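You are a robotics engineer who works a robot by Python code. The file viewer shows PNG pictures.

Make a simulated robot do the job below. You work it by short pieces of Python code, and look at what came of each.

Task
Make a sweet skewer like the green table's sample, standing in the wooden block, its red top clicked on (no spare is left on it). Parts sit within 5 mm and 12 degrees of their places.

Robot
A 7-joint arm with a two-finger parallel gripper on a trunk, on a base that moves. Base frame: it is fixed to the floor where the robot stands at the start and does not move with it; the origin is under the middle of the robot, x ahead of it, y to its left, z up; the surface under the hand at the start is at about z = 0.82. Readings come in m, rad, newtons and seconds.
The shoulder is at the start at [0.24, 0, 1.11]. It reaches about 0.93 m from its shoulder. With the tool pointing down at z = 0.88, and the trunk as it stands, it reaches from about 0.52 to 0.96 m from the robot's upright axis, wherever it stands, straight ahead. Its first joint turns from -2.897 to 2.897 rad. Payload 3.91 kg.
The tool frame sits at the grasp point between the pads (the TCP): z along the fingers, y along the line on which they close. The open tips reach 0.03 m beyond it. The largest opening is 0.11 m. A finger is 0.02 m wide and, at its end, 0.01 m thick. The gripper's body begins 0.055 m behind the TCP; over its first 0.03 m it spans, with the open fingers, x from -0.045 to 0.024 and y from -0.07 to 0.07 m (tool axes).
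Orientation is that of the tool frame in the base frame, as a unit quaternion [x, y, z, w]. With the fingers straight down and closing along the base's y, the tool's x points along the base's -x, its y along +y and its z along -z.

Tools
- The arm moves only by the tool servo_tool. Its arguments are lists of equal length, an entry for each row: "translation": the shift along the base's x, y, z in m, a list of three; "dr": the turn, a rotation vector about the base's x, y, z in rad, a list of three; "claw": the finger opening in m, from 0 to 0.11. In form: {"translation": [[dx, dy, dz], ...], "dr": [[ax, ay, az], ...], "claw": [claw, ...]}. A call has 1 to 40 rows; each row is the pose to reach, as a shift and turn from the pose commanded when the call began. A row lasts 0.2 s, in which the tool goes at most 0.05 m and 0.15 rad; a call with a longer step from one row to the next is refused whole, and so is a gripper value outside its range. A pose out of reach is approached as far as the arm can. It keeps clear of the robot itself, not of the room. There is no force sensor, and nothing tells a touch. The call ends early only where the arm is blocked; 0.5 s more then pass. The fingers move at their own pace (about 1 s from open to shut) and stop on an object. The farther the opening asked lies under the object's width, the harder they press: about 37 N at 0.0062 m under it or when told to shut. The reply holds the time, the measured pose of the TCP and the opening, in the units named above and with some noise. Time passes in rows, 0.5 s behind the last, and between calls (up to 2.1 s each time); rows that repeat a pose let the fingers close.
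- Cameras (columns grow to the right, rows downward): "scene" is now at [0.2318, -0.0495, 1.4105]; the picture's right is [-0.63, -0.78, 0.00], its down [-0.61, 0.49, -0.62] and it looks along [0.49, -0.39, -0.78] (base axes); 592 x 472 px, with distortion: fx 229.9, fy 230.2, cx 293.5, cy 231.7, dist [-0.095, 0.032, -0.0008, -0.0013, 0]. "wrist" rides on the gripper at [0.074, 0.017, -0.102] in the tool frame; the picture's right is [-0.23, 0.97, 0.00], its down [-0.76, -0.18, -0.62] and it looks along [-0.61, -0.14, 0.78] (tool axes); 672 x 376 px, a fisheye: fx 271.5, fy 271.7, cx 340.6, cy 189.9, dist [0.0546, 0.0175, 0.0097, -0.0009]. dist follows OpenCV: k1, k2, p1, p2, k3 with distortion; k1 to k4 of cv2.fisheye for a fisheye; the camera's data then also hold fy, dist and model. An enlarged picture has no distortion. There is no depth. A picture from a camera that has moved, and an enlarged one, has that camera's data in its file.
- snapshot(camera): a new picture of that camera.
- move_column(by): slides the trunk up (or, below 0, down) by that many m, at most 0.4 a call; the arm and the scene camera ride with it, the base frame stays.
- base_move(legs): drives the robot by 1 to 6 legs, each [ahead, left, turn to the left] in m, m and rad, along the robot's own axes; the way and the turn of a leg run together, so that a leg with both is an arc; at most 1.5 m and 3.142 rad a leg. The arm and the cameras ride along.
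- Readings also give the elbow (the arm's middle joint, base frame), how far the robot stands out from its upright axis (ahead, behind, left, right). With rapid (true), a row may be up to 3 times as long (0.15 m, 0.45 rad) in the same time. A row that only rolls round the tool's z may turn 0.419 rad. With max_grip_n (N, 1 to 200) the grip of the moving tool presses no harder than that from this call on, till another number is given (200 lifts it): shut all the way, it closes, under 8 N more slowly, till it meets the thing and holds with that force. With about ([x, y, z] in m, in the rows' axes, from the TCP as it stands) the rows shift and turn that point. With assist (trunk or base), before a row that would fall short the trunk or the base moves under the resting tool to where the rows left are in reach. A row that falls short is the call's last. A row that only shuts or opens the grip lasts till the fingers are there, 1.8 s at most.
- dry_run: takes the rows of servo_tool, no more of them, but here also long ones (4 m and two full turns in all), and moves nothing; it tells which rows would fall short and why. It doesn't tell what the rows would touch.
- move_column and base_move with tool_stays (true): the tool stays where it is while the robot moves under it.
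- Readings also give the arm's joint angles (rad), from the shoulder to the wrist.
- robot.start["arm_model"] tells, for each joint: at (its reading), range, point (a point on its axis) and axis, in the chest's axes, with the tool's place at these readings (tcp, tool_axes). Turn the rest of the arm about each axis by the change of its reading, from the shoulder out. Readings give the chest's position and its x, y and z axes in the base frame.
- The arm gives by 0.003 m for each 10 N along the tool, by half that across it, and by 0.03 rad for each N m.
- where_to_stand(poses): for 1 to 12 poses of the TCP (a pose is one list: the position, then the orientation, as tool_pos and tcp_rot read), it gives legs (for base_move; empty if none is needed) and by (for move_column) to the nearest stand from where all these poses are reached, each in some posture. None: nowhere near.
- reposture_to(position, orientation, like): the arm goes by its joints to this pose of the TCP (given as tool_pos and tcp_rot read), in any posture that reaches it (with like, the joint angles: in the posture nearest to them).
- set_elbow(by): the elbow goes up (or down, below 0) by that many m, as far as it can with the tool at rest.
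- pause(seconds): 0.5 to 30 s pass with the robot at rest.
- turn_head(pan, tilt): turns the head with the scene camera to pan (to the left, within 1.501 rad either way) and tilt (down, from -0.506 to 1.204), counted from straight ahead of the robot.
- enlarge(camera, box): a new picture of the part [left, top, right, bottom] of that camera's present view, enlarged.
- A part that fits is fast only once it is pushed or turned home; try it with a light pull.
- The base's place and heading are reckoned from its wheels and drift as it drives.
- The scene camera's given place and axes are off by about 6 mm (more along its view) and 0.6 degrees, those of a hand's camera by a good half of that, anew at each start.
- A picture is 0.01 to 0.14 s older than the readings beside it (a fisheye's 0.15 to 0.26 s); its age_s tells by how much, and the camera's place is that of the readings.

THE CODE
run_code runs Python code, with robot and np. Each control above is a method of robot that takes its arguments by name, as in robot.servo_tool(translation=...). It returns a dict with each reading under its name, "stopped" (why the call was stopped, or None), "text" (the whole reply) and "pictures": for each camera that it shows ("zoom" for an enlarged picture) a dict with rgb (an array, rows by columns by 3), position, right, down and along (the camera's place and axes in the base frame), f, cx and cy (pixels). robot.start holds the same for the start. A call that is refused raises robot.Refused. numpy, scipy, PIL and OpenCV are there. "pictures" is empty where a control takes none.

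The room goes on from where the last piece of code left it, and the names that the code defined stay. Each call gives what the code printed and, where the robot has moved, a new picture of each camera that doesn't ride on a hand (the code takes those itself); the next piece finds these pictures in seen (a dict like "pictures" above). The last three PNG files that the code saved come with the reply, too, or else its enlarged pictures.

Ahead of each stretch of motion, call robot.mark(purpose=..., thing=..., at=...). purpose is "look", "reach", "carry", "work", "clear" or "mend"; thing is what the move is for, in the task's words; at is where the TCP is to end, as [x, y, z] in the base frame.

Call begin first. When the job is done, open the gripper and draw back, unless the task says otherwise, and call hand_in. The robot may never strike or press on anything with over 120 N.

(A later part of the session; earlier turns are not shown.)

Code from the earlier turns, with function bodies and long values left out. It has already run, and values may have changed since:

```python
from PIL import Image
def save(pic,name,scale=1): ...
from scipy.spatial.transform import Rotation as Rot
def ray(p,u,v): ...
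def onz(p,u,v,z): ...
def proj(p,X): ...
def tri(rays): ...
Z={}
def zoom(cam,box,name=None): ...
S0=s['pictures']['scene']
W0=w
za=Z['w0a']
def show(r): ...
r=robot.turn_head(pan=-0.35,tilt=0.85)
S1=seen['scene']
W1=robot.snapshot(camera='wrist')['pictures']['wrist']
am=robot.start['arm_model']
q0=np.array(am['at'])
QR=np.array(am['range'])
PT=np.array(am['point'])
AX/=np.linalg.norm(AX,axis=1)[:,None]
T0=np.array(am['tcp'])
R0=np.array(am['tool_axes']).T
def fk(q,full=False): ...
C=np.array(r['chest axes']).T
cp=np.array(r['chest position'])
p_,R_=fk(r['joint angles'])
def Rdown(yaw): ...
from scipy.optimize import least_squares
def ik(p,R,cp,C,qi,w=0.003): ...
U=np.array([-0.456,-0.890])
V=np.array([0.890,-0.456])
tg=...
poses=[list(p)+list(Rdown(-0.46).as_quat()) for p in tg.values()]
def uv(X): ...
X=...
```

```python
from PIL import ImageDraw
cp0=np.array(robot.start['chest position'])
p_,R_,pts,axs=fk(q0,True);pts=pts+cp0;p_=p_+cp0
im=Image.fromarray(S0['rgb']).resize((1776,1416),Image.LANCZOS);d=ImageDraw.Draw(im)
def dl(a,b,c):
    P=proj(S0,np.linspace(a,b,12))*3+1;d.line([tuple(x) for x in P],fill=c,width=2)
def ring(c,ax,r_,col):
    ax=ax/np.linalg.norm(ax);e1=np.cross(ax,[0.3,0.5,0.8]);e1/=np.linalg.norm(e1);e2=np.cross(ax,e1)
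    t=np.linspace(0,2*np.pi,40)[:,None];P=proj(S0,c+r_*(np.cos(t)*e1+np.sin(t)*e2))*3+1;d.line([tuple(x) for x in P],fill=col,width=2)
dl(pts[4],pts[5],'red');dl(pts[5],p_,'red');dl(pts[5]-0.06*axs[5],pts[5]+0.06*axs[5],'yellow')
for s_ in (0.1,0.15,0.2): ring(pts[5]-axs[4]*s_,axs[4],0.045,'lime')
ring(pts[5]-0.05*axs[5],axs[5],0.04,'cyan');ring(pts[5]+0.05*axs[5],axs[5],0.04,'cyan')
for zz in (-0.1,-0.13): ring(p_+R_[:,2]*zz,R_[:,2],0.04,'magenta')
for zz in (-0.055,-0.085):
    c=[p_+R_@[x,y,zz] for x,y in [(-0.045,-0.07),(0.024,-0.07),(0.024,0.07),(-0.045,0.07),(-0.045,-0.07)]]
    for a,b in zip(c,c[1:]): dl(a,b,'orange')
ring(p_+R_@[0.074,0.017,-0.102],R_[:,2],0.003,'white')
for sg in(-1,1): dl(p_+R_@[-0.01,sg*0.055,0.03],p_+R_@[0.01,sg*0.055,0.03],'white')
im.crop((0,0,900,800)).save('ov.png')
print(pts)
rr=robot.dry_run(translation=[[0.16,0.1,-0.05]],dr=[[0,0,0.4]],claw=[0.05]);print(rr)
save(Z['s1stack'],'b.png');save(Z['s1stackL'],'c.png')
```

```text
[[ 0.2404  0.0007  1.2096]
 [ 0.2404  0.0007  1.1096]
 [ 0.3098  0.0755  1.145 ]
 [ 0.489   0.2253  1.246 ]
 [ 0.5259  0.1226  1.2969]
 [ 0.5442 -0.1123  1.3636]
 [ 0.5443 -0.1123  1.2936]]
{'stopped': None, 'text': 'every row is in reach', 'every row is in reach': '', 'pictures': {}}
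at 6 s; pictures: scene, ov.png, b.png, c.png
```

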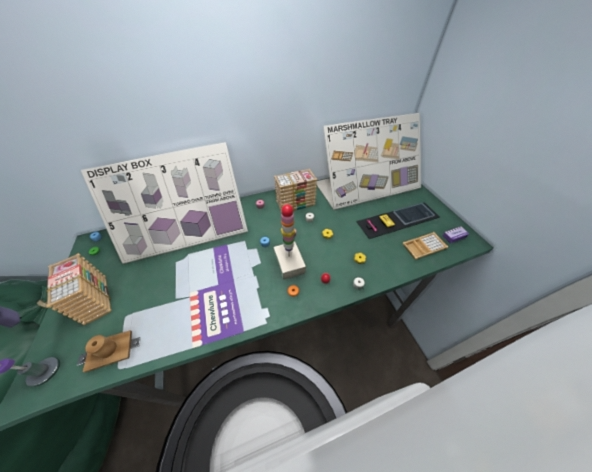

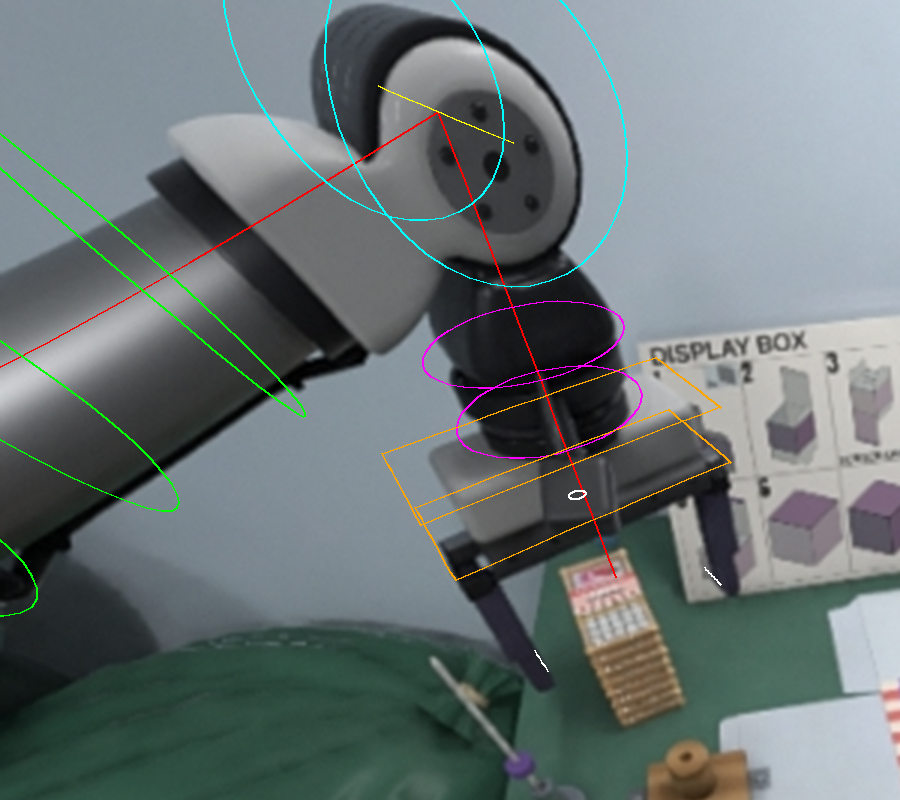

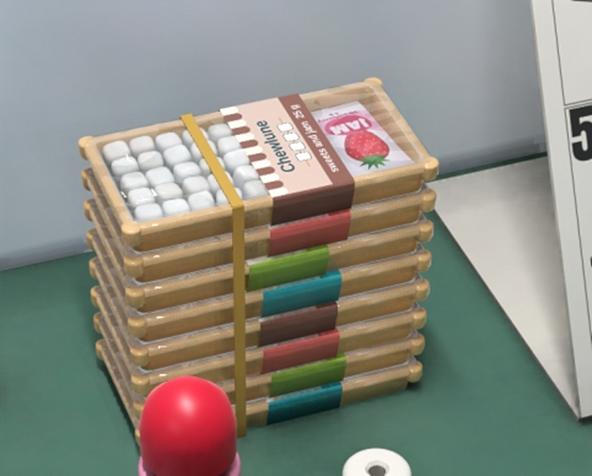

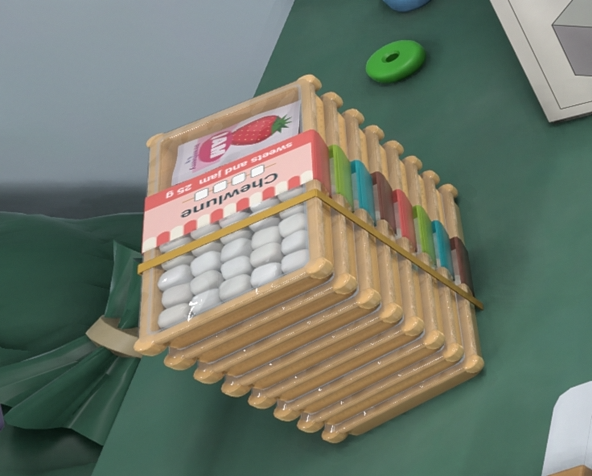

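```python
TZ=0.815
for n,(u,v) in dict(a=(86,143),b=(373,84),c=(430,166),d=(130,232)).items(): print('stackR top',n,uv(onz(Z['s1stack'],u,v,0.935)))
for n,(u,v) in dict(a=(102,350),c=(415,375),d=(140,438)).items(): print('stackR bot',n,uv(onz(Z['s1stack'],u,v,TZ+0.01)))
for n,(u,v) in dict(a=(157,140),b=(309,81),c=(320,267),d=(145,345)).items(): print('stackL top',n,uv(onz(Z['s1stackL'],u,v,0.935)))
for n,(u,v) in dict(a=(448,190),c=(472,362),d=(334,434)).items(): print('stackL bot',n,uv(onz(Z['s1stackL'],u,v,TZ+0.01)))
for n,p in tg.items(): print(n,uv(np.array(p)))
for n,(u,v) in dict(a=(49,288),b=(175,250)).items(): print('sampleblock',n,uv(onz(Z['s1front'],u,v,TZ)))
for n,(u,v) in dict(a=(47,248),b=(177,209),c=(115,68)).items(): print('sampleblock top',n,uv(onz(Z['s1front'],u,v,0.85)))
```

```text
stackR top a [0.3832 0.998  0.935 ]
stackR top b [0.5135 0.998  0.935 ]
stackR top c [0.5135 0.935  0.935 ]
stackR top d [0.3829 0.9344 0.935 ]
stackR bot a [0.3824 0.9924 0.825 ]
stackR bot c [0.5122 0.9284 0.825 ]
stackR bot d [0.3814 0.9306 0.825 ]
stackL top a [-0.2797  0.83    0.935 ]
stackL top b [-0.2178  0.8465  0.935 ]
stackL top c [-0.1831  0.7233  0.935 ]
stackL top d [-0.2457  0.7062  0.935 ]
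stackL bot a [-0.2165  0.8438  0.825 ]
stackL bot c [-0.1827  0.7217  0.825 ]
stackL bot d [-0.2424  0.703   0.825 ]
stand [-0.3259  0.6252  1.03  ]
block [-0.176   0.6177  1.08  ]
green [-0.2761  0.9709  0.845 ]
pink2 [0.317  1.0108 0.845 ]
pink1 [0.3845 0.8285 0.845 ]
white1 [0.5024 0.5788 0.845 ]
white2 [0.469  0.8763 0.845 ]
yel1 [0.5535 0.6589 0.845 ]
orange [0.3186 0.6239 0.845 ]
red [0.421  0.6258 0.845 ]
sampleblock a [0.3027 0.6645 0.815 ]
sampleblock b [0.3711 0.6639 0.815 ]
sampleblock top a [0.3036 0.6666 0.85  ]
sampleblock top b [0.3717 0.6663 0.85  ]
sampleblock top c [0.3728 0.7616 0.85  ]
at 6 s; pictures: none, as the robot has not moved
```

```python
def tool_of(r): return np.array(r['tool_pos']),Rot.from_quat(r['tcp_rot'])
p0,Rt0=tool_of(robot.start)
def ray_tool(p,u,v,pt,Rt):
    o,d=ray(p,u,v);return Rt.inv().apply(o-pt),Rt.inv().apply(d)
def hit(o,d,ax,val): return o+d*(val-o[ax])/d[ax]
for n,(u,v) in dict(railL=(210,378),railR=(476,340),carR=(487,340)).items(): print(n,hit(*ray_tool(za,u,v,p0,Rt0),2,-0.055))
for n,(u,v) in dict(railL2=(188,418),railR2=(502,382),houseL=(125,525),houseR=(618,525)).items(): print(n,hit(*ray_tool(za,u,v,p0,Rt0),0,0.022))
for n,(u,v) in dict(tipR1=(470,259),tipR2=(469,352)).items(): print(n,hit(*ray_tool(Z['w0b'],u,v,p0,Rt0),1,0.055))
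def sbox(P,lo,hi):
    c=(np.array(lo)+hi)/2;h=(np.array(hi)-lo)/2;q=np.abs(P-c)-h
    return np.linalg.norm(np.maximum(q,0),axis=1)+np.minimum(q.max(1),0)
def sboard(P,u0,u1):
    n=np.array([-0.255,0.155]);n/=np.linalg.norm(n)
    q=np.stack([u0-P[:,0],P[:,0]-u1,(P[:,1]-0.885)*n[0]+(P[:,2]-TZ)*n[1],P[:,2]-1.075],1)
    return np.linalg.norm(np.maximum(q,0),axis=1)+np.minimum(q.max(1),0)
def scyl(P,u,v,r_,zt):
    q=np.stack([np.hypot(P[:,0]-u,P[:,1]-v)-r_,P[:,2]-zt],1)
    return np.linalg.norm(np.maximum(q,0),axis=1)+np.minimum(q.max(1),0)
OFF=np.zeros(2)
def obst(X,skewer=True):
    X2=X[:,:2]-OFF
    P=np.stack([X2@U,X2@V,X[:,2]],1)
    o=dict(wall=1.075-P[:,1],board1=sboard(P,-0.175,0.243),board2=sboard(P,0.572,1.01),
      stackR=sbox(P,(0.378,0.926,0.7),(0.518,1.002,0.938)),sample=scyl(P,0.338,0.717,0.018,1.06),sblock=sbox(P,(0.303,0.664,0.7),(0.373,0.764,0.85)))
    a=np.arctan2(0.0165,0.062);c,s_=np.cos(a),np.sin(a);Q=P-[-0.2316,0.7765,0]
    o['stackL']=sbox(np.stack([c*Q[:,0]+s_*Q[:,1],-s_*Q[:,0]+c*Q[:,1],Q[:,2]],1),(-0.037,-0.069,0.7),(0.037,0.069,0.938))
    if skewer: o['skewer']=scyl(P,-0.176,0.618,0.018,1.06)
    return o
def boxpts(lo,hi,n=(4,8,3)):
    return np.array(np.meshgrid(*[np.linspace(a,b,k) for a,b,k in zip(lo,hi,n)])).reshape(3,-1).T
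def hand(w):
    P=[boxpts((-0.045,-0.062,-0.10),(0.024,0.062,-0.055)),boxpts((0.06,-0.003,-0.13),(0.098,0.037,-0.088),(3,3,3)),boxpts((0.02,-0.01,-0.145),(0.07,0.025,-0.115),(3,2,2))]
    for sg in(-1,1): P.append(boxpts((-0.01,sg*w/2,-0.055),(0.01,sg*(w/2+0.015),0.03),(2,2,6)))
    P=np.vstack(P);r_=np.zeros(len(P))
    P=np.vstack([P,[[0,0,-0.115],[0,0,-0.14],[0,0,-0.165],[0,0,-0.205]]]);r_=np.r_[r_,0.042,0.042,0.04,0.05]
    return P,r_
def clear_hand(p,R,w=0.045,skewer=True):
    P,r_=hand(w);o=obst(P@R.T+p,skewer);return {k:float((v-r_).min()) for k,v in o.items()}
def clear_arm(q,cp,C,skewer=True):
    _,_,pts,axs=fk(q,True);pts=pts@C.T+cp;axs=axs@C.T
    P=np.vstack([np.linspace(pts[5]-axs[4]*0.06,pts[5]-axs[4]*0.33,12),np.linspace(pts[1],pts[3],10),pts[3:4]]);r_=np.r_[[0.052]*12,[0.065]*10,0.075]
    o=obst(P,skewer);return {k:float((v-r_).min()) for k,v in o.items()}
def Rtool(yaw,tilt=0):  # tilt>0: fingers point away from the camera side
    return Rdown(yaw)*Rot.from_rotvec([0,-tilt,0])
print(Rtool(0,0.3).apply([0,0,1]))
def mn(d): k=min(d,key=d.get);return k,round(d[k],3)
for n in ('green','pink2','pink1','white2','orange','red','yel1'):
    c=np.r_[tg[n][:2],TZ+0.014];res=[]
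    for yaw in np.arange(-2.4,1.6,0.15):
        for tilt in (-0.3,0,0.15,0.3,0.45,0.6):
            R=Rtool(yaw,tilt).as_matrix();k,d=mn(clear_hand(c-R[:,2]*0.02,R))
            res.append((d,round(yaw,2),tilt,k))
    res.sort(reverse=True)
    print(n,[x for x in res if x[2]==0][:4]);print('    ',res[:5])
```

```text
railL [ 0.0258 -0.0597 -0.055 ]
railR [ 0.0229  0.0619 -0.055 ]
carR [ 0.0219  0.0662 -0.055 ]
railL2 [ 0.022  -0.0609 -0.0726]
railR2 [ 0.022   0.0579 -0.0735]
houseL [ 0.022  -0.0561 -0.1018]
houseR [ 0.022   0.0547 -0.1023]
tipR1 [0.0153 0.055  0.0254]
tipR2 [-0.0021  0.055   0.0255]
[ 0.2955  0.     -0.9553]
green [(0.041, np.float64(-2.1), 0, 'wall'), (0.038, np.float64(-1.95), 0, 'wall'), (0.038, np.float64(-2.25), 0, 'wall'), (0.035, np.float64(-2.4), 0, 'wall')]
     [(0.051, np.float64(-1.5), 0.6, 'stackL'), (0.049, np.float64(-1.65), 0.6, 'wall'), (0.047, np.float64(-1.5), 0.45, 'wall'), (0.045, np.float64(-1.8), 0.6, 'wall'), (0.044, np.float64(-1.65), 0.45, 'wall')]
pink2 [(0.002, np.float64(-0.75), 0, 'stackR'), (0.001, np.float64(-0.15), 0, 'board1'), (-0.0, np.float64(-0.6), 0, 'stackR'), (-0.001, np.float64(1.2), 0, 'stackR')]
     [(0.003, np.float64(-0.0), 0.15, 'stackR'), (0.002, np.float64(-0.75), 0, 'stackR'), (0.001, np.float64(0.15), 0.15, 'wall'), (0.001, np.float64(-0.15), 0, 'board1'), (0.001, np.float64(-0.6), 0.15, 'stackR')]
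pink1 [(0.029, np.float64(1.5), 0, 'sample'), (0.029, np.float64(0.9), 0, 'sblock'), (0.029, np.float64(-0.0), 0, 'stackR'), (0.029, np.float64(-2.25), 0, 'sblock')]
     [(0.029, np.float64(1.5), 0, 'sample'), (0.029, np.float64(0.9), 0.15, 'sblock'), (0.029, np.float64(0.9), 0, 'sblock'), (0.029, np.float64(0.3), 0.15, 'sblock'), (0.029, np.float64(-0.0), 0.15, 'sample')]
white2 [(0.004, np.float64(-0.45), 0, 'stackR'), (-0.002, np.float64(-0.3), 0, 'stackR'), (-0.003, np.float64(-0.6), 0, 'stackR'), (-0.007, np.float64(-0.15), 0, 'stackR')]
     [(0.035, np.float64(-0.45), 0.6, 'stackR'), (0.035, np.float64(-0.45), 0.45, 'stackR'), (0.032, np.float64(-0.6), 0.45, 'stackR'), (0.031, np.float64(-0.6), 0.6, 'stackR'), (0.03, np.float64(-0.3), 0.6, 'stackR')]
orange [(0.027, np.float64(-0.45), 0, 'sample'), (0.027, np.float64(-0.6), 0, 'sample'), (0.025, np.float64(-0.75), 0, 'sblock'), (0.024, np.float64(-0.3), 0, 'sblock')]
     [(0.028, np.float64(-0.45), 0.15, 'sblock'), (0.027, np.float64(-0.45), 0.3, 'sblock'), (0.027, np.float64(-0.45), 0, 'sample'), (0.027, np.float64(-0.6), 0.15, 'sblock'), (0.027, np.float64(-0.6), 0, 'sample')]
red [(0.055, np.float64(0.45), 0, 'sample'), (0.053, np.float64(0.3), 0, 'sblock'), (0.052, np.float64(0.6), 0, 'sblock'), (0.049, np.float64(0.15), 0, 'sblock')]
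     [(0.055, np.float64(0.45), 0, 'sample'), (0.054, np.float64(0.45), 0.15, 'sblock'), (0.053, np.float64(0.45), 0.3, 'sblock'), (0.053, np.float64(0.3), 0, 'sblock'), (0.052, np.float64(0.6), 0, 'sblock')]
yel1 [(0.146, np.float64(1.05), 0, 'sblock'), (0.144, np.float64(0.9), 0, 'sblock'), (0.14, np.float64(1.2), 0, 'sblock'), (0.138, np.float64(0.75), 0, 'sblock')]
     [(0.164, np.float64(0.9), 0.3, 'board2'), (0.163, np.float64(1.05), 0.3, 'board2'), (0.163, np.float64(0.9), 0.6, 'board2'), (0.163, np.float64(0.9), 0.45, 'board2'), (0.162, np.float64(1.2), 0.6, 'board2')]
at 6 s; pictures: none, as the robot has not moved
```

```python
c=np.r_[tg['green'][:2],TZ+0.004]
for tilt in (-0.15,0,0.15,0.3):
    print(tilt,[(round(y,1),)+mn(clear_hand(c-Rtool(y,tilt).as_matrix()[:,2]*0.028,Rtool(y,tilt).as_matrix())) for y in np.arange(-0.6,1.7,0.2).tolist()])
def ik_sw(p,R,cp,C,psi,qi=None):
    # psi: elbow swivel, 0 = out to the left, pi/2 = straight up
    pl=C.T@(np.array(p)-cp);Rl=C.T@R;W=pl-Rl[:,2]*0.205;Sh=PT[1]
    n=(W-Sh)/np.linalg.norm(W-Sh);e1=np.cross([0,0,1],n);e1/=np.linalg.norm(e1);e2=np.cross(n,e1)
    def f(q):
        a,b,pts,_=fk(q,True);E=pts[3]-Sh
        return np.r_[a-pl,0.3*Rot.from_matrix(b@Rl.T).as_rotvec(),0.05*(np.arctan2(E@e2,E@e1)-psi)]
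    s_=least_squares(f,np.clip(q0 if qi is None else qi,QR[:,0]+1e-3,QR[:,1]-1e-3),bounds=(QR[:,0],QR[:,1]))
    return s_.x,np.linalg.norm(s_.fun[:6]),s_.fun[6]/0.05+psi
picks=dict(green=(0.2,0),pink2=(-0.5,0),pink1=(0.3,0),white2=(-0.45,0.35),orange=(-0.45,0),red=(0.2,0),yel1=(-0.3,0),white1=(-0.3,0))
for (u,v,h) in [(0.10,0.15,-0.46),(0.13,0.17,-0.46)]:
    b=u*U+v*V;C_=Rot.from_rotvec([0,0,h]).as_matrix();cp_=np.r_[b,1.16]+C_@[0.14,0,0]
    print(u,v,h,b)
    for n,(yaw,tilt) in picks.items():
        R=Rtool(yaw,tilt).as_matrix();p=np.r_[tg[n][:2],TZ+0.012]-R[:,2]*0.02;out=[]
        for psi in (0,0.5,1.0,1.4):
            q,e,ps=ik_sw(p,R,cp_,C_,psi)
            out.append('%.3f psi%.2f m%.2f %s'%(e,ps,np.min(np.minimum(q-QR[:,0],QR[:,1]-q)),mn(clear_arm(q,cp_,C_))))
        print(' ',n,out)
```

```text
-0.15 [(-0.6, 'wall', 0.02), (-0.4, 'wall', 0.019), (-0.2, 'wall', 0.021), (0.0, 'wall', 0.019), (0.2, 'wall', 0.016), (0.4, 'wall', 0.016), (0.6, 'wall', 0.019), (0.8, 'wall', 0.026), (1.0, 'board1', 0.022), (1.2, 'board1', 0.02), (1.4, 'board1', 0.015), (1.6, 'board1', 0.014)]
0 [(-0.6, 'board1', 0.034), (-0.4, 'stackL', 0.033), (-0.2, 'stackL', 0.032), (0.0, 'stackL', 0.027), (0.2, 'stackL', 0.026), (0.4, 'wall', 0.028), (0.6, 'wall', 0.028), (0.8, 'board1', 0.013), (1.0, 'board1', 0.003), (1.2, 'board1', 0.002), (1.4, 'board1', -0.003), (1.6, 'board1', -0.003)]
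0.15 [(-0.6, 'stackL', 0.021), (-0.4, 'stackL', 0.015), (-0.2, 'stackL', 0.013), (0.0, 'stackL', 0.008), (0.2, 'stackL', 0.008), (0.4, 'stackL', 0.015), (0.6, 'board1', 0.025), (0.8, 'board1', 0.007), (1.0, 'board1', -0.012), (1.2, 'board1', -0.015), (1.4, 'board1', -0.018), (1.6, 'board1', -0.02)]
0.3 [(-0.6, 'stackL', 0.006), (-0.4, 'stackL', -0.002), (-0.2, 'stackL', -0.004), (0.0, 'stackL', -0.009), (0.2, 'stackL', -0.007), (0.4, 'stackL', 0.014), (0.6, 'board1', 0.017), (0.8, 'board1', -0.001), (1.0, 'board1', -0.021), (1.2, 'board1', -0.032), (1.4, 'board1', -0.032), (1.6, 'board1', -0.038)]
0.1 0.15 -0.46 [ 0.0879 -0.1574]
  green ["0.000 psi-0.00 m0.33 ('skewer', -0.029)", "0.000 psi0.50 m0.29 ('skewer', 0.016)", "0.000 psi0.99 m0.00 ('skewer', 0.055)", "0.006 psi1.03 m0.00 ('skewer', 0.057)"]
  pink2 ["0.000 psi-0.00 m0.58 ('board1', 0.01)", "0.000 psi0.50 m0.48 ('board1', 0.017)", "0.000 psi1.00 m0.01 ('board1', 0.028)", "0.004 psi1.03 m0.00 ('board1', 0.033)"]
  pink1 ["0.000 psi0.00 m0.57 ('sample', 0.034)", "0.000 psi0.50 m0.38 ('sample', 0.036)", "0.000 psi1.00 m0.07 ('sample', 0.036)", "0.003 psi1.08 m0.00 ('sample', 0.036)"]
  white2 ["0.000 psi0.00 m0.59 ('sample', 0.005)", "0.000 psi0.50 m0.42 ('sample', 0.02)", "0.000 psi1.00 m0.04 ('sample', 0.038)", "0.003 psi1.05 m0.00 ('sample', 0.04)"]
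  orange ["0.000 psi-0.00 m0.21 ('sample', 0.033)", "0.000 psi0.50 m0.21 ('sample', 0.028)", "0.001 psi0.89 m0.00 ('sample', 0.03)", "0.005 psi0.91 m0.00 ('sample', 0.028)"]
  red ["0.000 psi-0.00 m0.45 ('sample', -0.022)", "0.000 psi0.50 m0.31 ('sample', 0.004)", "0.000 psi0.96 m0.00 ('sample', 0.033)", "0.005 psi0.97 m0.00 ('sample', 0.035)"]
  yel1 ["0.000 psi0.00 m0.57 ('sample', -0.032)", "0.000 psi0.50 m0.38 ('sample', 0.04)", "0.000 psi1.00 m0.07 ('sample', 0.097)", "0.003 psi1.07 m0.00 ('sample', 0.105)"]
  white1 ["0.000 psi0.00 m0.57 ('sample', -0.029)", "0.000 psi0.50 m0.33 ('sample', 0.045)", "0.000 psi1.00 m0.01 ('sample', 0.106)", "0.005 psi1.05 m0.00 ('sample', 0.111)"]
0.13 0.17 -0.46 [ 0.092  -0.1932]
  green ["0.000 psi-0.00 m0.27 ('skewer', -0.027)", "0.000 psi0.50 m0.24 ('skewer', 0.019)", "0.000 psi0.99 m0.00 ('skewer', 0.061)", "0.006 psi1.03 m0.00 ('skewer', 0.063)"]
  pink2 ["0.000 psi-0.00 m0.58 ('board1', 0.007)", "0.000 psi0.50 m0.47 ('board1', 0.015)", "0.000 psi1.00 m0.02 ('board1', 0.028)", "0.004 psi1.03 m0.00 ('board1', 0.032)"]
  pink1 ["0.000 psi0.00 m0.57 ('sample', 0.036)", "0.000 psi0.50 m0.36 ('sample', 0.039)", "0.000 psi1.00 m0.06 ('sample', 0.04)", "0.003 psi1.09 m0.00 ('sample', 0.04)"]
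  white2 ["0.000 psi0.00 m0.57 ('sample', 0.013)", "0.000 psi0.50 m0.40 ('sample', 0.028)", "0.000 psi1.00 m0.06 ('sample', 0.046)", "0.003 psi1.07 m0.00 ('sample', 0.049)"]
  orange ["0.000 psi-0.00 m0.11 ('sample', 0.031)", "0.000 psi0.50 m0.11 ('sample', 0.026)", "0.001 psi0.88 m0.00 ('sample', 0.027)", "0.005 psi0.90 m0.00 ('sample', 0.025)"]
  red ["0.000 psi0.00 m0.34 ('sample', -0.028)", "0.000 psi0.50 m0.30 ('sample', 0.002)", "0.001 psi0.92 m0.00 ('sample', 0.031)", "0.005 psi0.94 m0.00 ('sample', 0.033)"]
  yel1 ["0.000 psi0.00 m0.57 ('sample', -0.029)", "0.000 psi0.50 m0.36 ('sample', 0.045)", "0.000 psi1.00 m0.06 ('sample', 0.102)", "0.003 psi1.09 m0.00 ('sample', 0.112)"]
  white1 ["0.000 psi0.00 m0.49 ('sample', -0.033)", "0.000 psi0.50 m0.32 ('sample', 0.046)", "0.000 psi0.97 m0.00 ('sample', 0.105)", "0.005 psi0.99 m0.00 ('sample', 0.108)"]
at 6 s; pictures: none, as the robot has not moved
```

```python
robot.mark(purpose='reach',thing='stick for the sweet skewer',at=[0.642,-0.058,1.159])
r=robot.base_move(legs=[[0.070,0.084,0.0]]); show(r)
r=robot.move_column(by=0.05,tool_stays=True); show(r)
robot.mark(purpose='look',thing='stick and wooden block',at=r['tool_pos'])
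r=robot.turn_head(pan=0.4,tilt=0.85); show(r)
W2=robot.snapshot(camera='wrist')['pictures']['wrist'];r2=r
save(W2,'w2.png',2)
```

```text
{'stopped': None, 'clock': 8.0, 'tool_pos': [0.6421, -0.0592, 1.1585], 'tcp_rot': [-0.007, 1.0, -0.002, 0.001], 'opening': 0.1097, 'joint angles': [-1.984, 1.751, 1.009, 1.906, 1.178, 2.018, 2.606], 'elbow': [0.3511, 0.0733, 1.1944], 'trunk travel left (down, up)': [-0.627, 0.056], 'robot x, y, heading': [0.0886, -0.1703, -0.457], 'stands out': [0.494, 0.34, 0.418, 0.34], 'chest position': [0.2153, -0.2312, 1.1129], 'chest axes': [[0.8963, -0.4435, -0.0004], [0.4435, 0.8963, -0.0004], [0.0005, 0.0002, 1.0]], 'head pan, tilt': [-0.353, 0.852]}
{'stopped': None, 'clock': 9.4, 'tool_pos': [0.6419, -0.0593, 1.1585], 'tcp_rot': [-0.007, 1.0, -0.002, 0.001], 'opening': 0.1097, 'joint angles': [-2.016, 1.686, 1.084, 1.991, 1.244, 1.953, 2.601], 'elbow': [0.3392, 0.0817, 1.2193], 'trunk travel left (down, up)': [-0.677, 0.006], 'robot x, y, heading': [0.089, -0.1701, -0.457], 'stands out': [0.494, 0.34, 0.417, 0.34], 'chest position': [0.2148, -0.2317, 1.1596], 'chest axes': [[0.8962, -0.4436, 0.0], [0.4436, 0.8962, 0.0], [0.0, 0.0, 1.0]], 'head pan, tilt': [-0.353, 0.852]}
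{'stopped': None, 'clock': 10.9, 'tool_pos': [0.6419, -0.0593, 1.1588], 'tcp_rot': [-0.007, 1.0, -0.002, 0.001], 'opening': 0.1097, 'joint angles': [-2.016, 1.686, 1.084, 1.991, 1.243, 1.953, 2.601], 'elbow': [0.3402, 0.0801, 1.2197], 'trunk travel left (down, up)': [-0.677, 0.006], 'robot x, y, heading': [0.089, -0.1701, -0.457], 'stands out': [0.494, 0.34, 0.417, 0.34], 'chest position': [0.2147, -0.2317, 1.1596], 'chest axes': [[0.8962, -0.4436, 0.0], [0.4436, 0.8962, 0.0], [0.0, 0.0, 1.0]], 'head pan, tilt': [0.401, 0.85]}
at 11 s; pictures: scene, w2.png
```

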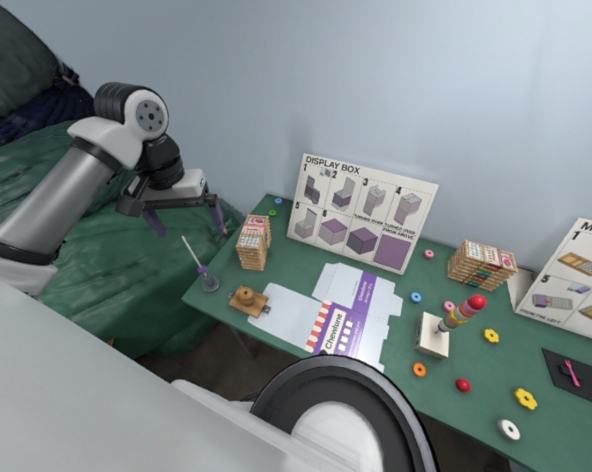

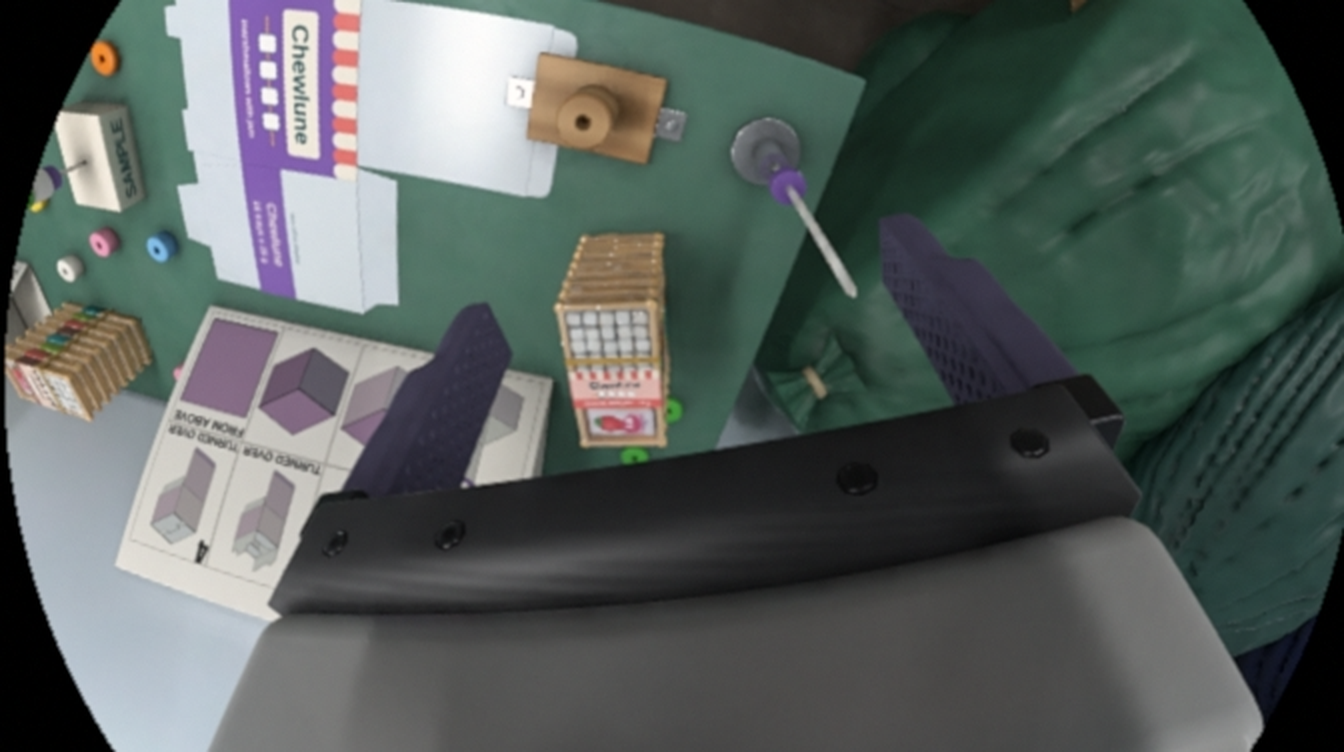

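```python
S2=seen['scene']
z=zoom('scene',[165,225,265,305],'s2stick')
z=zoom('wrist',[350,50,460,160],'w2stick')
z=zoom('wrist',[245,10,350,100],'w2block')
```

```text
at 11 s; pictures: 037_zoom.png, 038_zoom.png, 039_zoom.png
```

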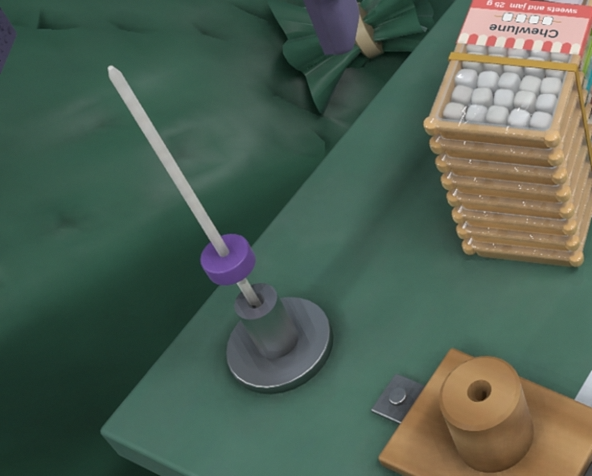

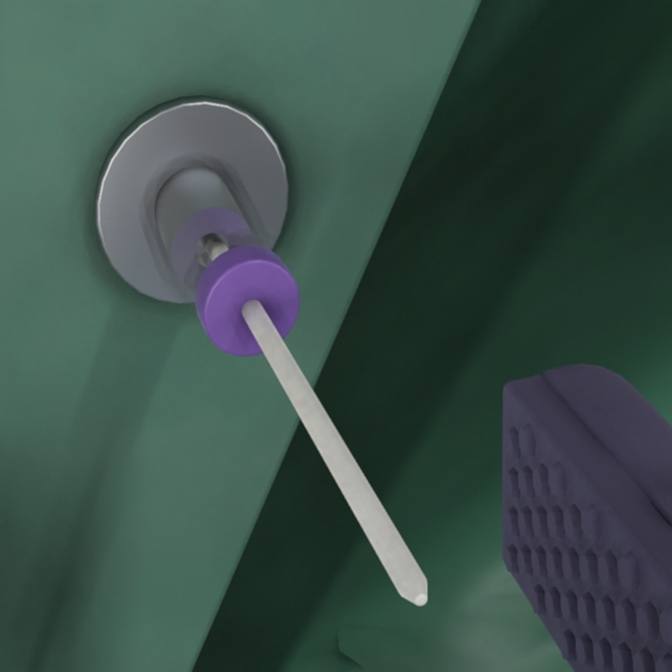

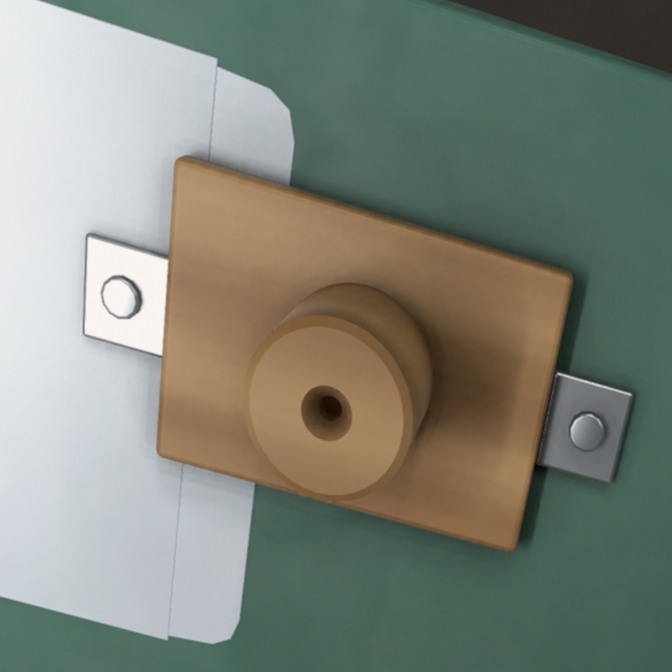

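```python
z=zoom('scene',[100,130,250,250],'s2hand')
z=zoom('scene',[200,255,300,335],'s2block')
z=zoom('scene',[395,215,515,311],'s2gap')
```

```text
at 11 s; pictures: 040_zoom.png, 041_zoom.png, 042_zoom.png
```

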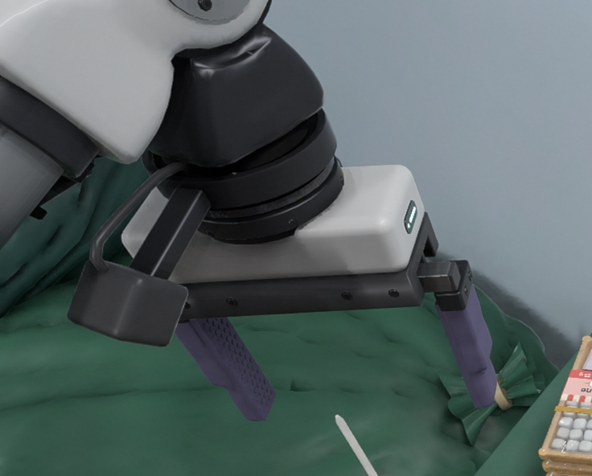

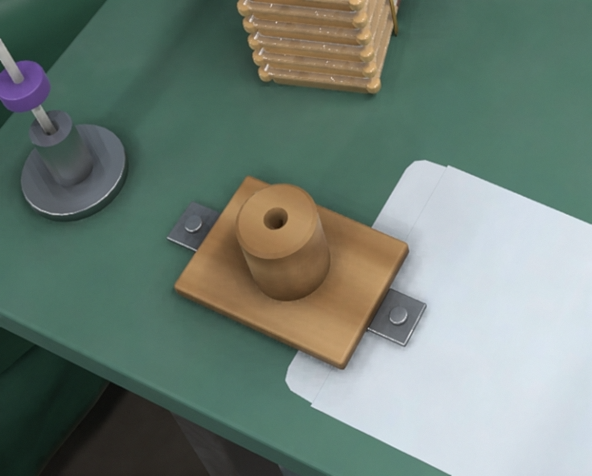

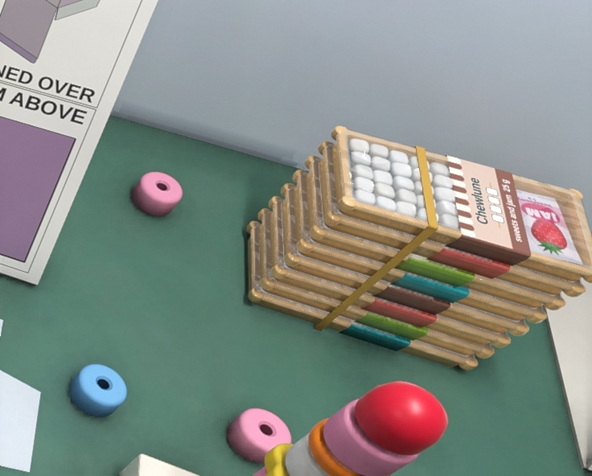

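```python
z=zoom('wrist',[25,70,115,160],'w2far')
z=zoom('wrist',[270,140,380,250],'w2green')
z=zoom('scene',[230,180,310,244],'s2green')
```

```text
at 11 s; pictures: 043_zoom.png, 044_zoom.png, 045_zoom.png
```

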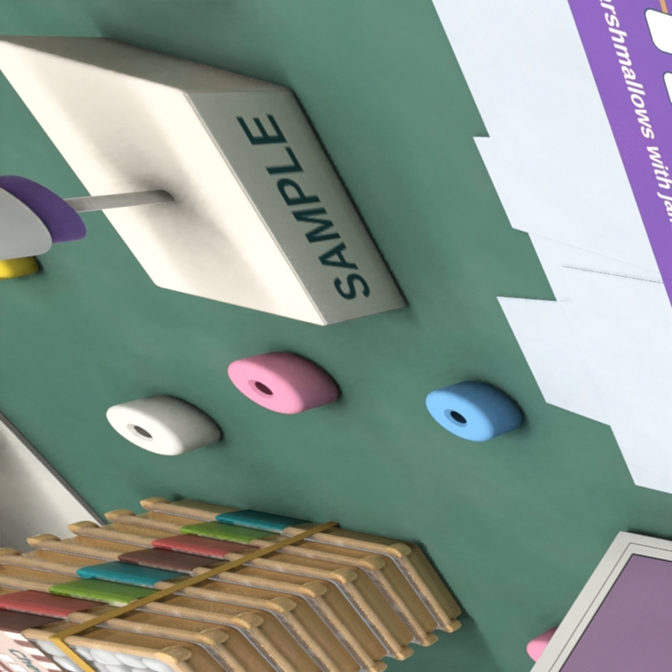

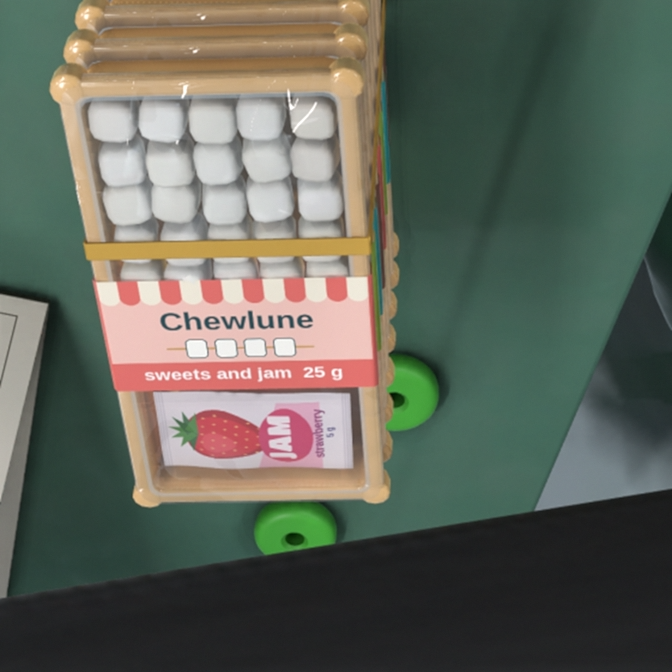

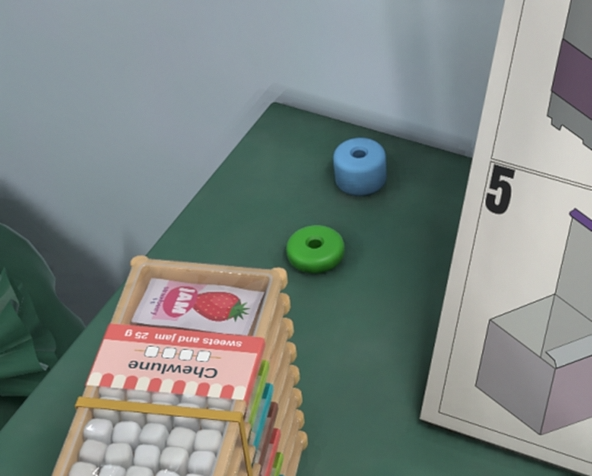

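```python
z=zoom('wrist',[190,135,290,235],'w2fL')
z=zoom('wrist',[420,90,520,190],'w2fR')
z=zoom('scene',[400,320,550,450],'s2front')
```

```text
at 11 s; pictures: 046_zoom.png, 047_zoom.png, 048_zoom.png
```

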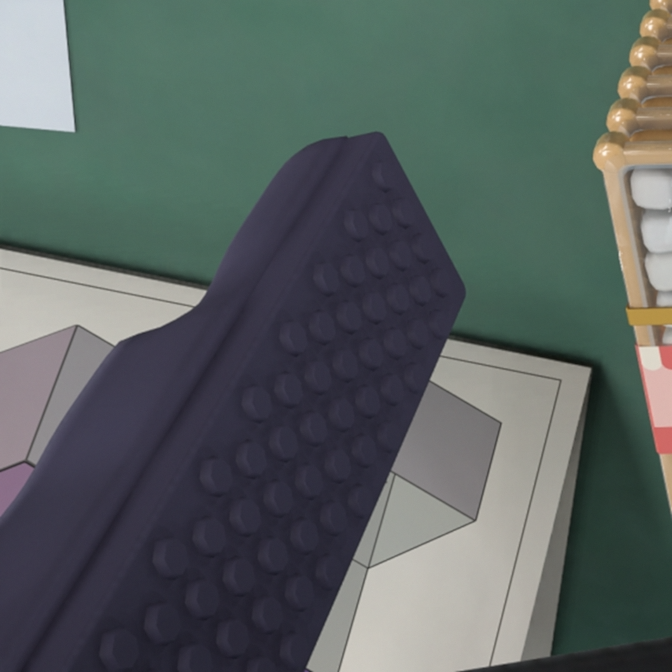

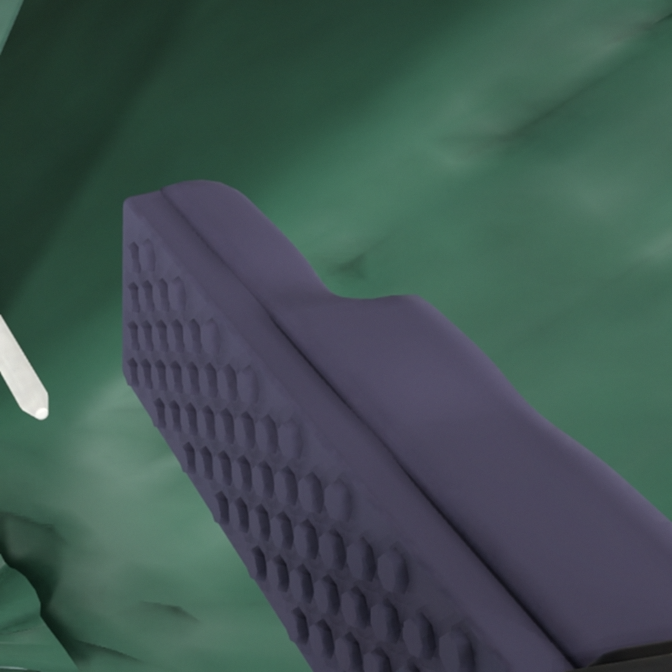

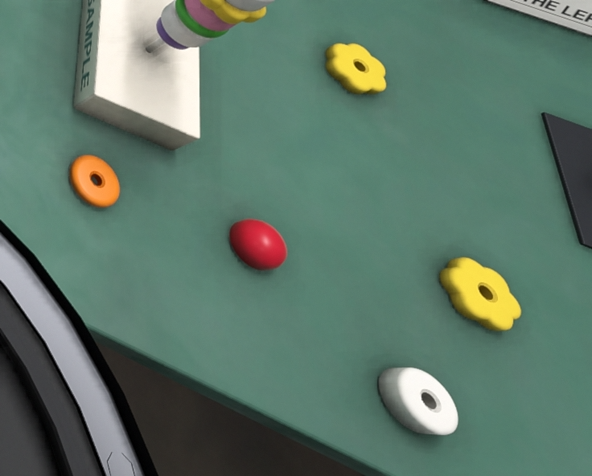

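```python
VIEWS={}  # view -> dict(cam,stand,tool)
def addview(v,cam,stand,rd): VIEWS[v]=dict(cam=cam,stand=stand,tool=tool_of(rd))
r1={'tool_pos':[0.5421,-0.102,1.1589],'tcp_rot':[-0.006,1.0,-0.002,0.001]}
addview('s0','s',0,robot.start);addview('w0','w',0,robot.start);addview('s1','s',1,r1);addview('w1','w',1,r1);addview('s2','s',2,r2);addview('w2','w',2,r2)
Z['s0']=S0;Z['s1']=S1;Z['s2']=S2;Z['w0']=W0;Z['w1']=W1;Z['w2']=W2
OBS=[]
def ob(f,**kw):
    for k,uv_ in kw.items():
        import re
        v=re.match(r'[sw]\d+',k).group(0);OBS.append((f,k,v,uv_))
ob('hole',w0b=(172,292),w1b=(155,295),w2block=(326,412),s0block=(266,190),s1block=(361,177),s2block=(275,218))
ob('screwL',w0b=(277,278),w1b=(261,282),w2block=(587,432),s0block=(122,308),s1block=(309,236),s2block=(193,223))
ob('screwR',w0b=(61,224),w1b=(46,227),w2block=(119,297),s0block=(478,247),s1block=(527,165),s2block=(399,315))
ob('tip',s0stick=(110,58),s2stick=(111,68),w2stick=(421,600))
ob('stoptop',w0b=(454,388),w1b=(433,394),w2stick=(252,309),s2stick=(224,251),s0stick=(286,255))
ob('pc1',w2block=(217,58),w1b=(101,127),w0b=(116,123),s2block=(311,404),s0block=(441,401),s1block=(486,270))
ob('pc2',w2block=(167,639),w1b=(51,369),w0b=(66,367),s2block=(447,166),s0block=(415,71),s1block=(519,53))
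ob('blue',w0d=(520,319),s0sample=(45,329),s1mid=(118,326),s2gap=(103,382),w2far=(454,417))
ob('pink2',w0d=(568,520),s1mid=(89,103),s2gap=(162,185))
ob('pink1',w0d=(348,297),s0sample=(196,295),s2gap=(266,427),w2far=(260,388))
ob('white2',w0d=(230,335),s1mid=(382,182),w2far=(138,432))
ob('green',s1left=(287,211),s2green=(315,243),w2green=(294,540))
ob('blue2',s1left=(290,132),s2green=(359,152))
ob('orange',s1front=(107,349),w0c=(292,511),s2front=(97,180))
ob('white1',s1front=(493,303),w0c=(23,401),s2front=(430,400))
ob('yel1',s1front=(498,159),w0c=(50,486),s2front=(487,291))
ob('yel2',s1front=(306,16),s2front=(361,65))
ob('red',s1front=(296,281),w0c=(183,488),s2front=(258,244))
ob('samplered',s1mid=(251,153),s0sample=(335,105),s2gap=(402,416))
ob('samplehole',s1mid=(261,421),s0sample=(215,414),w0d=(311,155),w2far=(166,196),s2front=(150,48))
ob('sblkA',s1front=(47,248),w0d=(346,73),w2far=(186,92),s2front=(94,95))
ob('bdBL',s1left=(445,274),s2green=(421,418),w2fL=(591,367),s0b=(441,339))
ob('bdBR',s2gap=(37,283),w2far=(621,532),s1mid=(16,277))
ob('slFR',w2green=(66,85),s2stick=(553,138),s1stackL=(320,267),w1b=(126,546))
ob('slFL',w2green=(346,78),s2stick=(431,126),s1stackL=(145,345),w1b=(248,545))
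ob('slBR',w2green=(146,494),s2green=(279,274),s1stackL=(309,81))
ob('slBL',w2green=(377,491),s2green=(138,263),s1stackL=(157,140))
ob('srBL',s1stack=(86,143),s2gap=(340,132))
ob('srFL',s1stack=(130,232),s2gap=(346,203))
ob('srBR',s1stack=(373,84),s2gap=(575,196))
ob('tblBL',s1left=(198,136),s2green=(275,102))
# tool-fixed features
TOBS=[('fLf','w2fL','w2',(383,132),0.1097),('fLb','w2fL','w2',(466,294),0.1097),('fRf','w2fR','w2',(124,200),0.1097),('fRb','w2fR','w2',(124,375),0.1097),
 ('sc1','w2','w2',(167.3,270.6),0),('sc2','w2','w2',(225,267.2),0),('sc3','w2','w2',(428,238.8),0),('sc4','w2','w2',(514,221),0),
 ('sc1','s2hand','s2',(394,293),0),('sc2','s2hand','s2',(347,295),0),('sc3','s2hand','s2',(232,302),0),('sc4','s2hand','s2',(185,306),0)]
def camR(p): 
    M=np.stack([p['right'],p['down'],p['along']],1);u_,_,vt=np.linalg.svd(M);return u_@vt
def local_dir(p,uv_):
    o,d=ray(p,*uv_);return camR(p).T@d
CAL=dict(w=np.zeros(6),s=np.zeros(6))
def bundle(verbose=True):
    feats=sorted({o[0] for o in OBS});vs=list(VIEWS)
    pre=[(feats.index(f),vs.index(v),np.array(Z[k]['position'],float),camR(Z[k]),local_dir(Z[k],uv_),Z[k]['f']) for f,k,v,uv_ in OBS]
    tpre=[(f,vs.index(v),np.array(Z[k]['position'],float),camR(Z[k]),local_dir(Z[k],uv_),Z[k]['f'],op) for f,k,v,uv_,op in TOBS]
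    X0=np.array([tri([ray(Z[k],*uv_) for f2,k,v,uv_ in OBS if f2==f])[0] for f in feats])
    nv=len(vs)
    def unpack(x): return x[:6],x[6:12],x[12:24].reshape(2,6),x[24:30],x[30:30+6*nv].reshape(nv,6),x[30+6*nv:].reshape(-1,3)
    def res(x,detail=False):
        cw,cs,st,g,vn,X=unpack(x);out=[]
        Rm={'w':Rot.from_rotvec(cw[3:]).as_matrix(),'s':Rot.from_rotvec(cs[3:]).as_matrix()};tm={'w':cw[:3],'s':cs[:3]}
        Rv=Rot.from_rotvec(vn[:,3:]).as_matrix();Rs=Rot.from_rotvec(st[:,3:]).as_matrix()
        for fi,vi,o,R,dl_,f in pre:
            V_=VIEWS[vs[vi]];c=V_['cam'];o2=o+R@tm[c]+vn[vi,:3];R2=Rv[vi]@R@Rm[c]
            if V_['stand']<2: k=V_['stand'];o2=Rs[k]@o2+st[k,:3];R2=Rs[k]@R2
            d=R2.T@(X[fi]-o2);d/=np.linalg.norm(d)
            out.append(np.cross(d,dl_)/max(0.0008,1.2/f))
        for f,vi,o,R,dl_,ff,op in tpre:
            V_=VIEWS[vs[vi]];c=V_['cam'];o2=o+R@tm[c];R2=R@Rm[c]
            if c=='s': o2=o2+vn[vi,:3];R2=Rv[vi]@R2
            if f[0]=='f': P=[g[0] if f[2]=='f' else -g[0],op/2*(1 if f[1]=='R' else -1),g[1]]
            else: i=int(f[2]);P=[g[2],[-g[3],-g[4],g[4],g[3]][i-1],g[5]]
            pt,Rt=V_['tool'];Xw=pt+Rt.apply(P);d=R2.T@(Xw-o2);d/=np.linalg.norm(d)
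            out.append(np.cross(d,dl_)/0.003)
        if detail: return out
        pri=np.r_[cw/np.repeat([0.003,0.006],3),cs/np.repeat([0.006,0.01],3),(st/[0.01,0.01,0.001,0.002,0.002,0.015]).ravel(),(g-[0.009,0.0295,0.023,0.052,0.03,-0.063])/[0.002,0.0007,0.002,0.01,0.01,0.005],(vn/np.repeat([0.0004,0.001],3)).ravel()]
        return np.r_[np.concatenate(out),pri]
    x0=np.r_[CAL['w'],CAL['s'],np.zeros(12),[0.009,0.0295,0.023,0.052,0.03,-0.063],np.zeros(6*nv),X0.ravel()]
    s_=least_squares(res,x0,loss='soft_l1',f_scale=2.0,x_scale=0.001,max_nfev=30)
    cw,cs,st,g,vn,X=unpack(s_.x);CAL['w']=cw.copy();CAL['s']=cs.copy()
    cov=np.sqrt(np.diag(np.linalg.inv(s_.jac.T@s_.jac)));sw,ss,_,_,_,sX=unpack(cov)
    if verbose:
        print('w',cw,sw);print('s',cs,ss);print('stands',st);print('g',g)
        e=[np.linalg.norm(a) for a in res(s_.x,True)];names=[o[:2] for o in OBS]+[o[:2] for o in TOBS]
        print('rms',np.sqrt(np.mean(np.square(e))),[(n,round(a,1)) for n,a in zip(names,e) if a>2.5])
    return {f:X[i] for i,f in enumerate(feats)},{f:sX[i] for i,f in enumerate(feats)}
F,sF=bundle()
for f in F: print(f,F[f],uv(F[f]),sF[f])
```

```text
w [ 0.0002  0.0035  0.004   0.0045 -0.004   0.0004] [0.0004 0.0006 0.0008 0.0027 0.0029 0.002 ]
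s [ 0.0015 -0.004  -0.0035  0.0099 -0.0079  0.0051] [0.0015 0.0016 0.0015 0.0027 0.0027 0.0022]
stands [[-0.0014  0.0027 -0.0001 -0.0005  0.0005 -0.0024]
 [-0.0023 -0.0021 -0.0001 -0.0006  0.0004 -0.0002]]
g [ 0.0095  0.0295  0.0226  0.0456  0.025  -0.0626]
rms 0.525081248256745 []
bdBL [ 0.8816 -0.2523  0.8222] [-0.1775  0.8996  0.8222] [0.0023 0.0016 0.0028]
bdBR [ 0.6883 -0.6252  0.8224] [0.2426 0.8977 0.8224] [0.0023 0.0028 0.0031]
blue [ 0.6026 -0.6321  0.8392] [0.2878 0.8245 0.8392] [0.002  0.0027 0.0028]
blue2 [ 1.0654 -0.2247  0.8431] [-0.2859  1.0506  0.8431] [0.0088 0.0019 0.007 ]
green [ 1.0083 -0.1986  0.8279] [-0.283   0.988   0.8279] [0.0033 0.0017 0.0033]
hole [ 0.632  -0.1281  0.8779] [-0.1742  0.6209  0.8779] [0.001  0.0009 0.002 ]
orange [ 0.4132 -0.5698  0.8279] [0.3187 0.6276 0.8279] [0.002  0.0027 0.004 ]
pc1 [ 0.5626 -0.1412  0.8175] [-0.1308  0.5651  0.8175] [0.0011 0.001  0.0023]
pc2 [ 0.6893 -0.2083  0.8182] [-0.129   0.7085  0.8182] [0.0013 0.0012 0.0024]
pink1 [ 0.5657 -0.721   0.8407] [0.3837 0.8322 0.8407] [0.0022 0.0037 0.0033]
pink2 [ 0.7588 -0.7461  0.8389] [0.318  1.0156 0.8389] [0.0031 0.0038 0.0036]
red [ 0.3696 -0.6623  0.8283] [0.421  0.6309 0.8283] [0.0021 0.0034 0.0045]
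samplehole [ 0.4892 -0.6319  0.8574] [0.3393 0.7235 0.8574] [0.0018 0.0027 0.0027]
samplered [ 0.4904 -0.6332  1.0416] [0.3399 0.7252 1.0416] [0.0021 0.0027 0.0024]
sblkA [ 0.4621 -0.5786  0.8549] [0.3043 0.6751 0.8549] [0.0017 0.0024 0.0027]
screwL [ 0.6606 -0.073   0.8229] [-0.2362  0.6212  0.8229] [0.0012 0.0009 0.0024]
screwR [ 0.6036 -0.1836  0.8223] [-0.1119  0.6209  0.8223] [0.0011 0.0011 0.0023]
slBL [ 0.8772 -0.1291  0.9436] [-0.2851  0.8396  0.9436] [0.0021 0.0012 0.0023]
slBR [ 0.8657 -0.1923  0.9429] [-0.2236  0.8582  0.9429] [0.0019 0.0013 0.0021]
slFL [ 0.7483 -0.1045  0.9439] [-0.2482  0.7136  0.9439] [0.0014 0.0009 0.002 ]
slFR [ 0.7374 -0.1676  0.942 ] [-0.1871  0.7327  0.942 ] [0.0012 0.001  0.0019]
srBL [ 0.7204 -0.8006  0.9459] [0.384  1.0062 0.9459] [0.0046 0.005  0.0046]
srBR [ 0.6593 -0.9151  0.9471] [0.5138 1.0041 0.9471] [0.0045 0.0065 0.0049]
srFL [ 0.666  -0.7734  0.9429] [0.3846 0.9454 0.9429] [0.004  0.0046 0.0044]
stoptop [ 0.6981 -0.0005  0.9132] [-0.3179  0.6215  0.9132] [0.0013 0.0009 0.0023]
tblBL [ 1.135  -0.174   0.8263] [-0.3627  1.0895  0.8263] [0.0108 0.0022 0.0081]
tip [0.7038 0.0065 1.0485] [-0.3268  0.6234  1.0485] [0.0014 0.0008 0.002 ]
white1 [ 0.2884 -0.7118  0.841 ] [0.502  0.5813 0.841 ] [0.0022 0.0041 0.0049]
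white2 [ 0.5691 -0.8199  0.8406] [0.4702 0.8803 0.8406] [0.0025 0.0041 0.0034]
yel1 [ 0.3358 -0.7941  0.8317] [0.5536 0.661  0.8317] [0.0024 0.005  0.0053]
yel2 [ 0.4742 -0.8042  0.8329] [0.4995 0.7887 0.8329] [0.0034 0.0062 0.007 ]
at 11 s; pictures: none, as the robot has not moved
```

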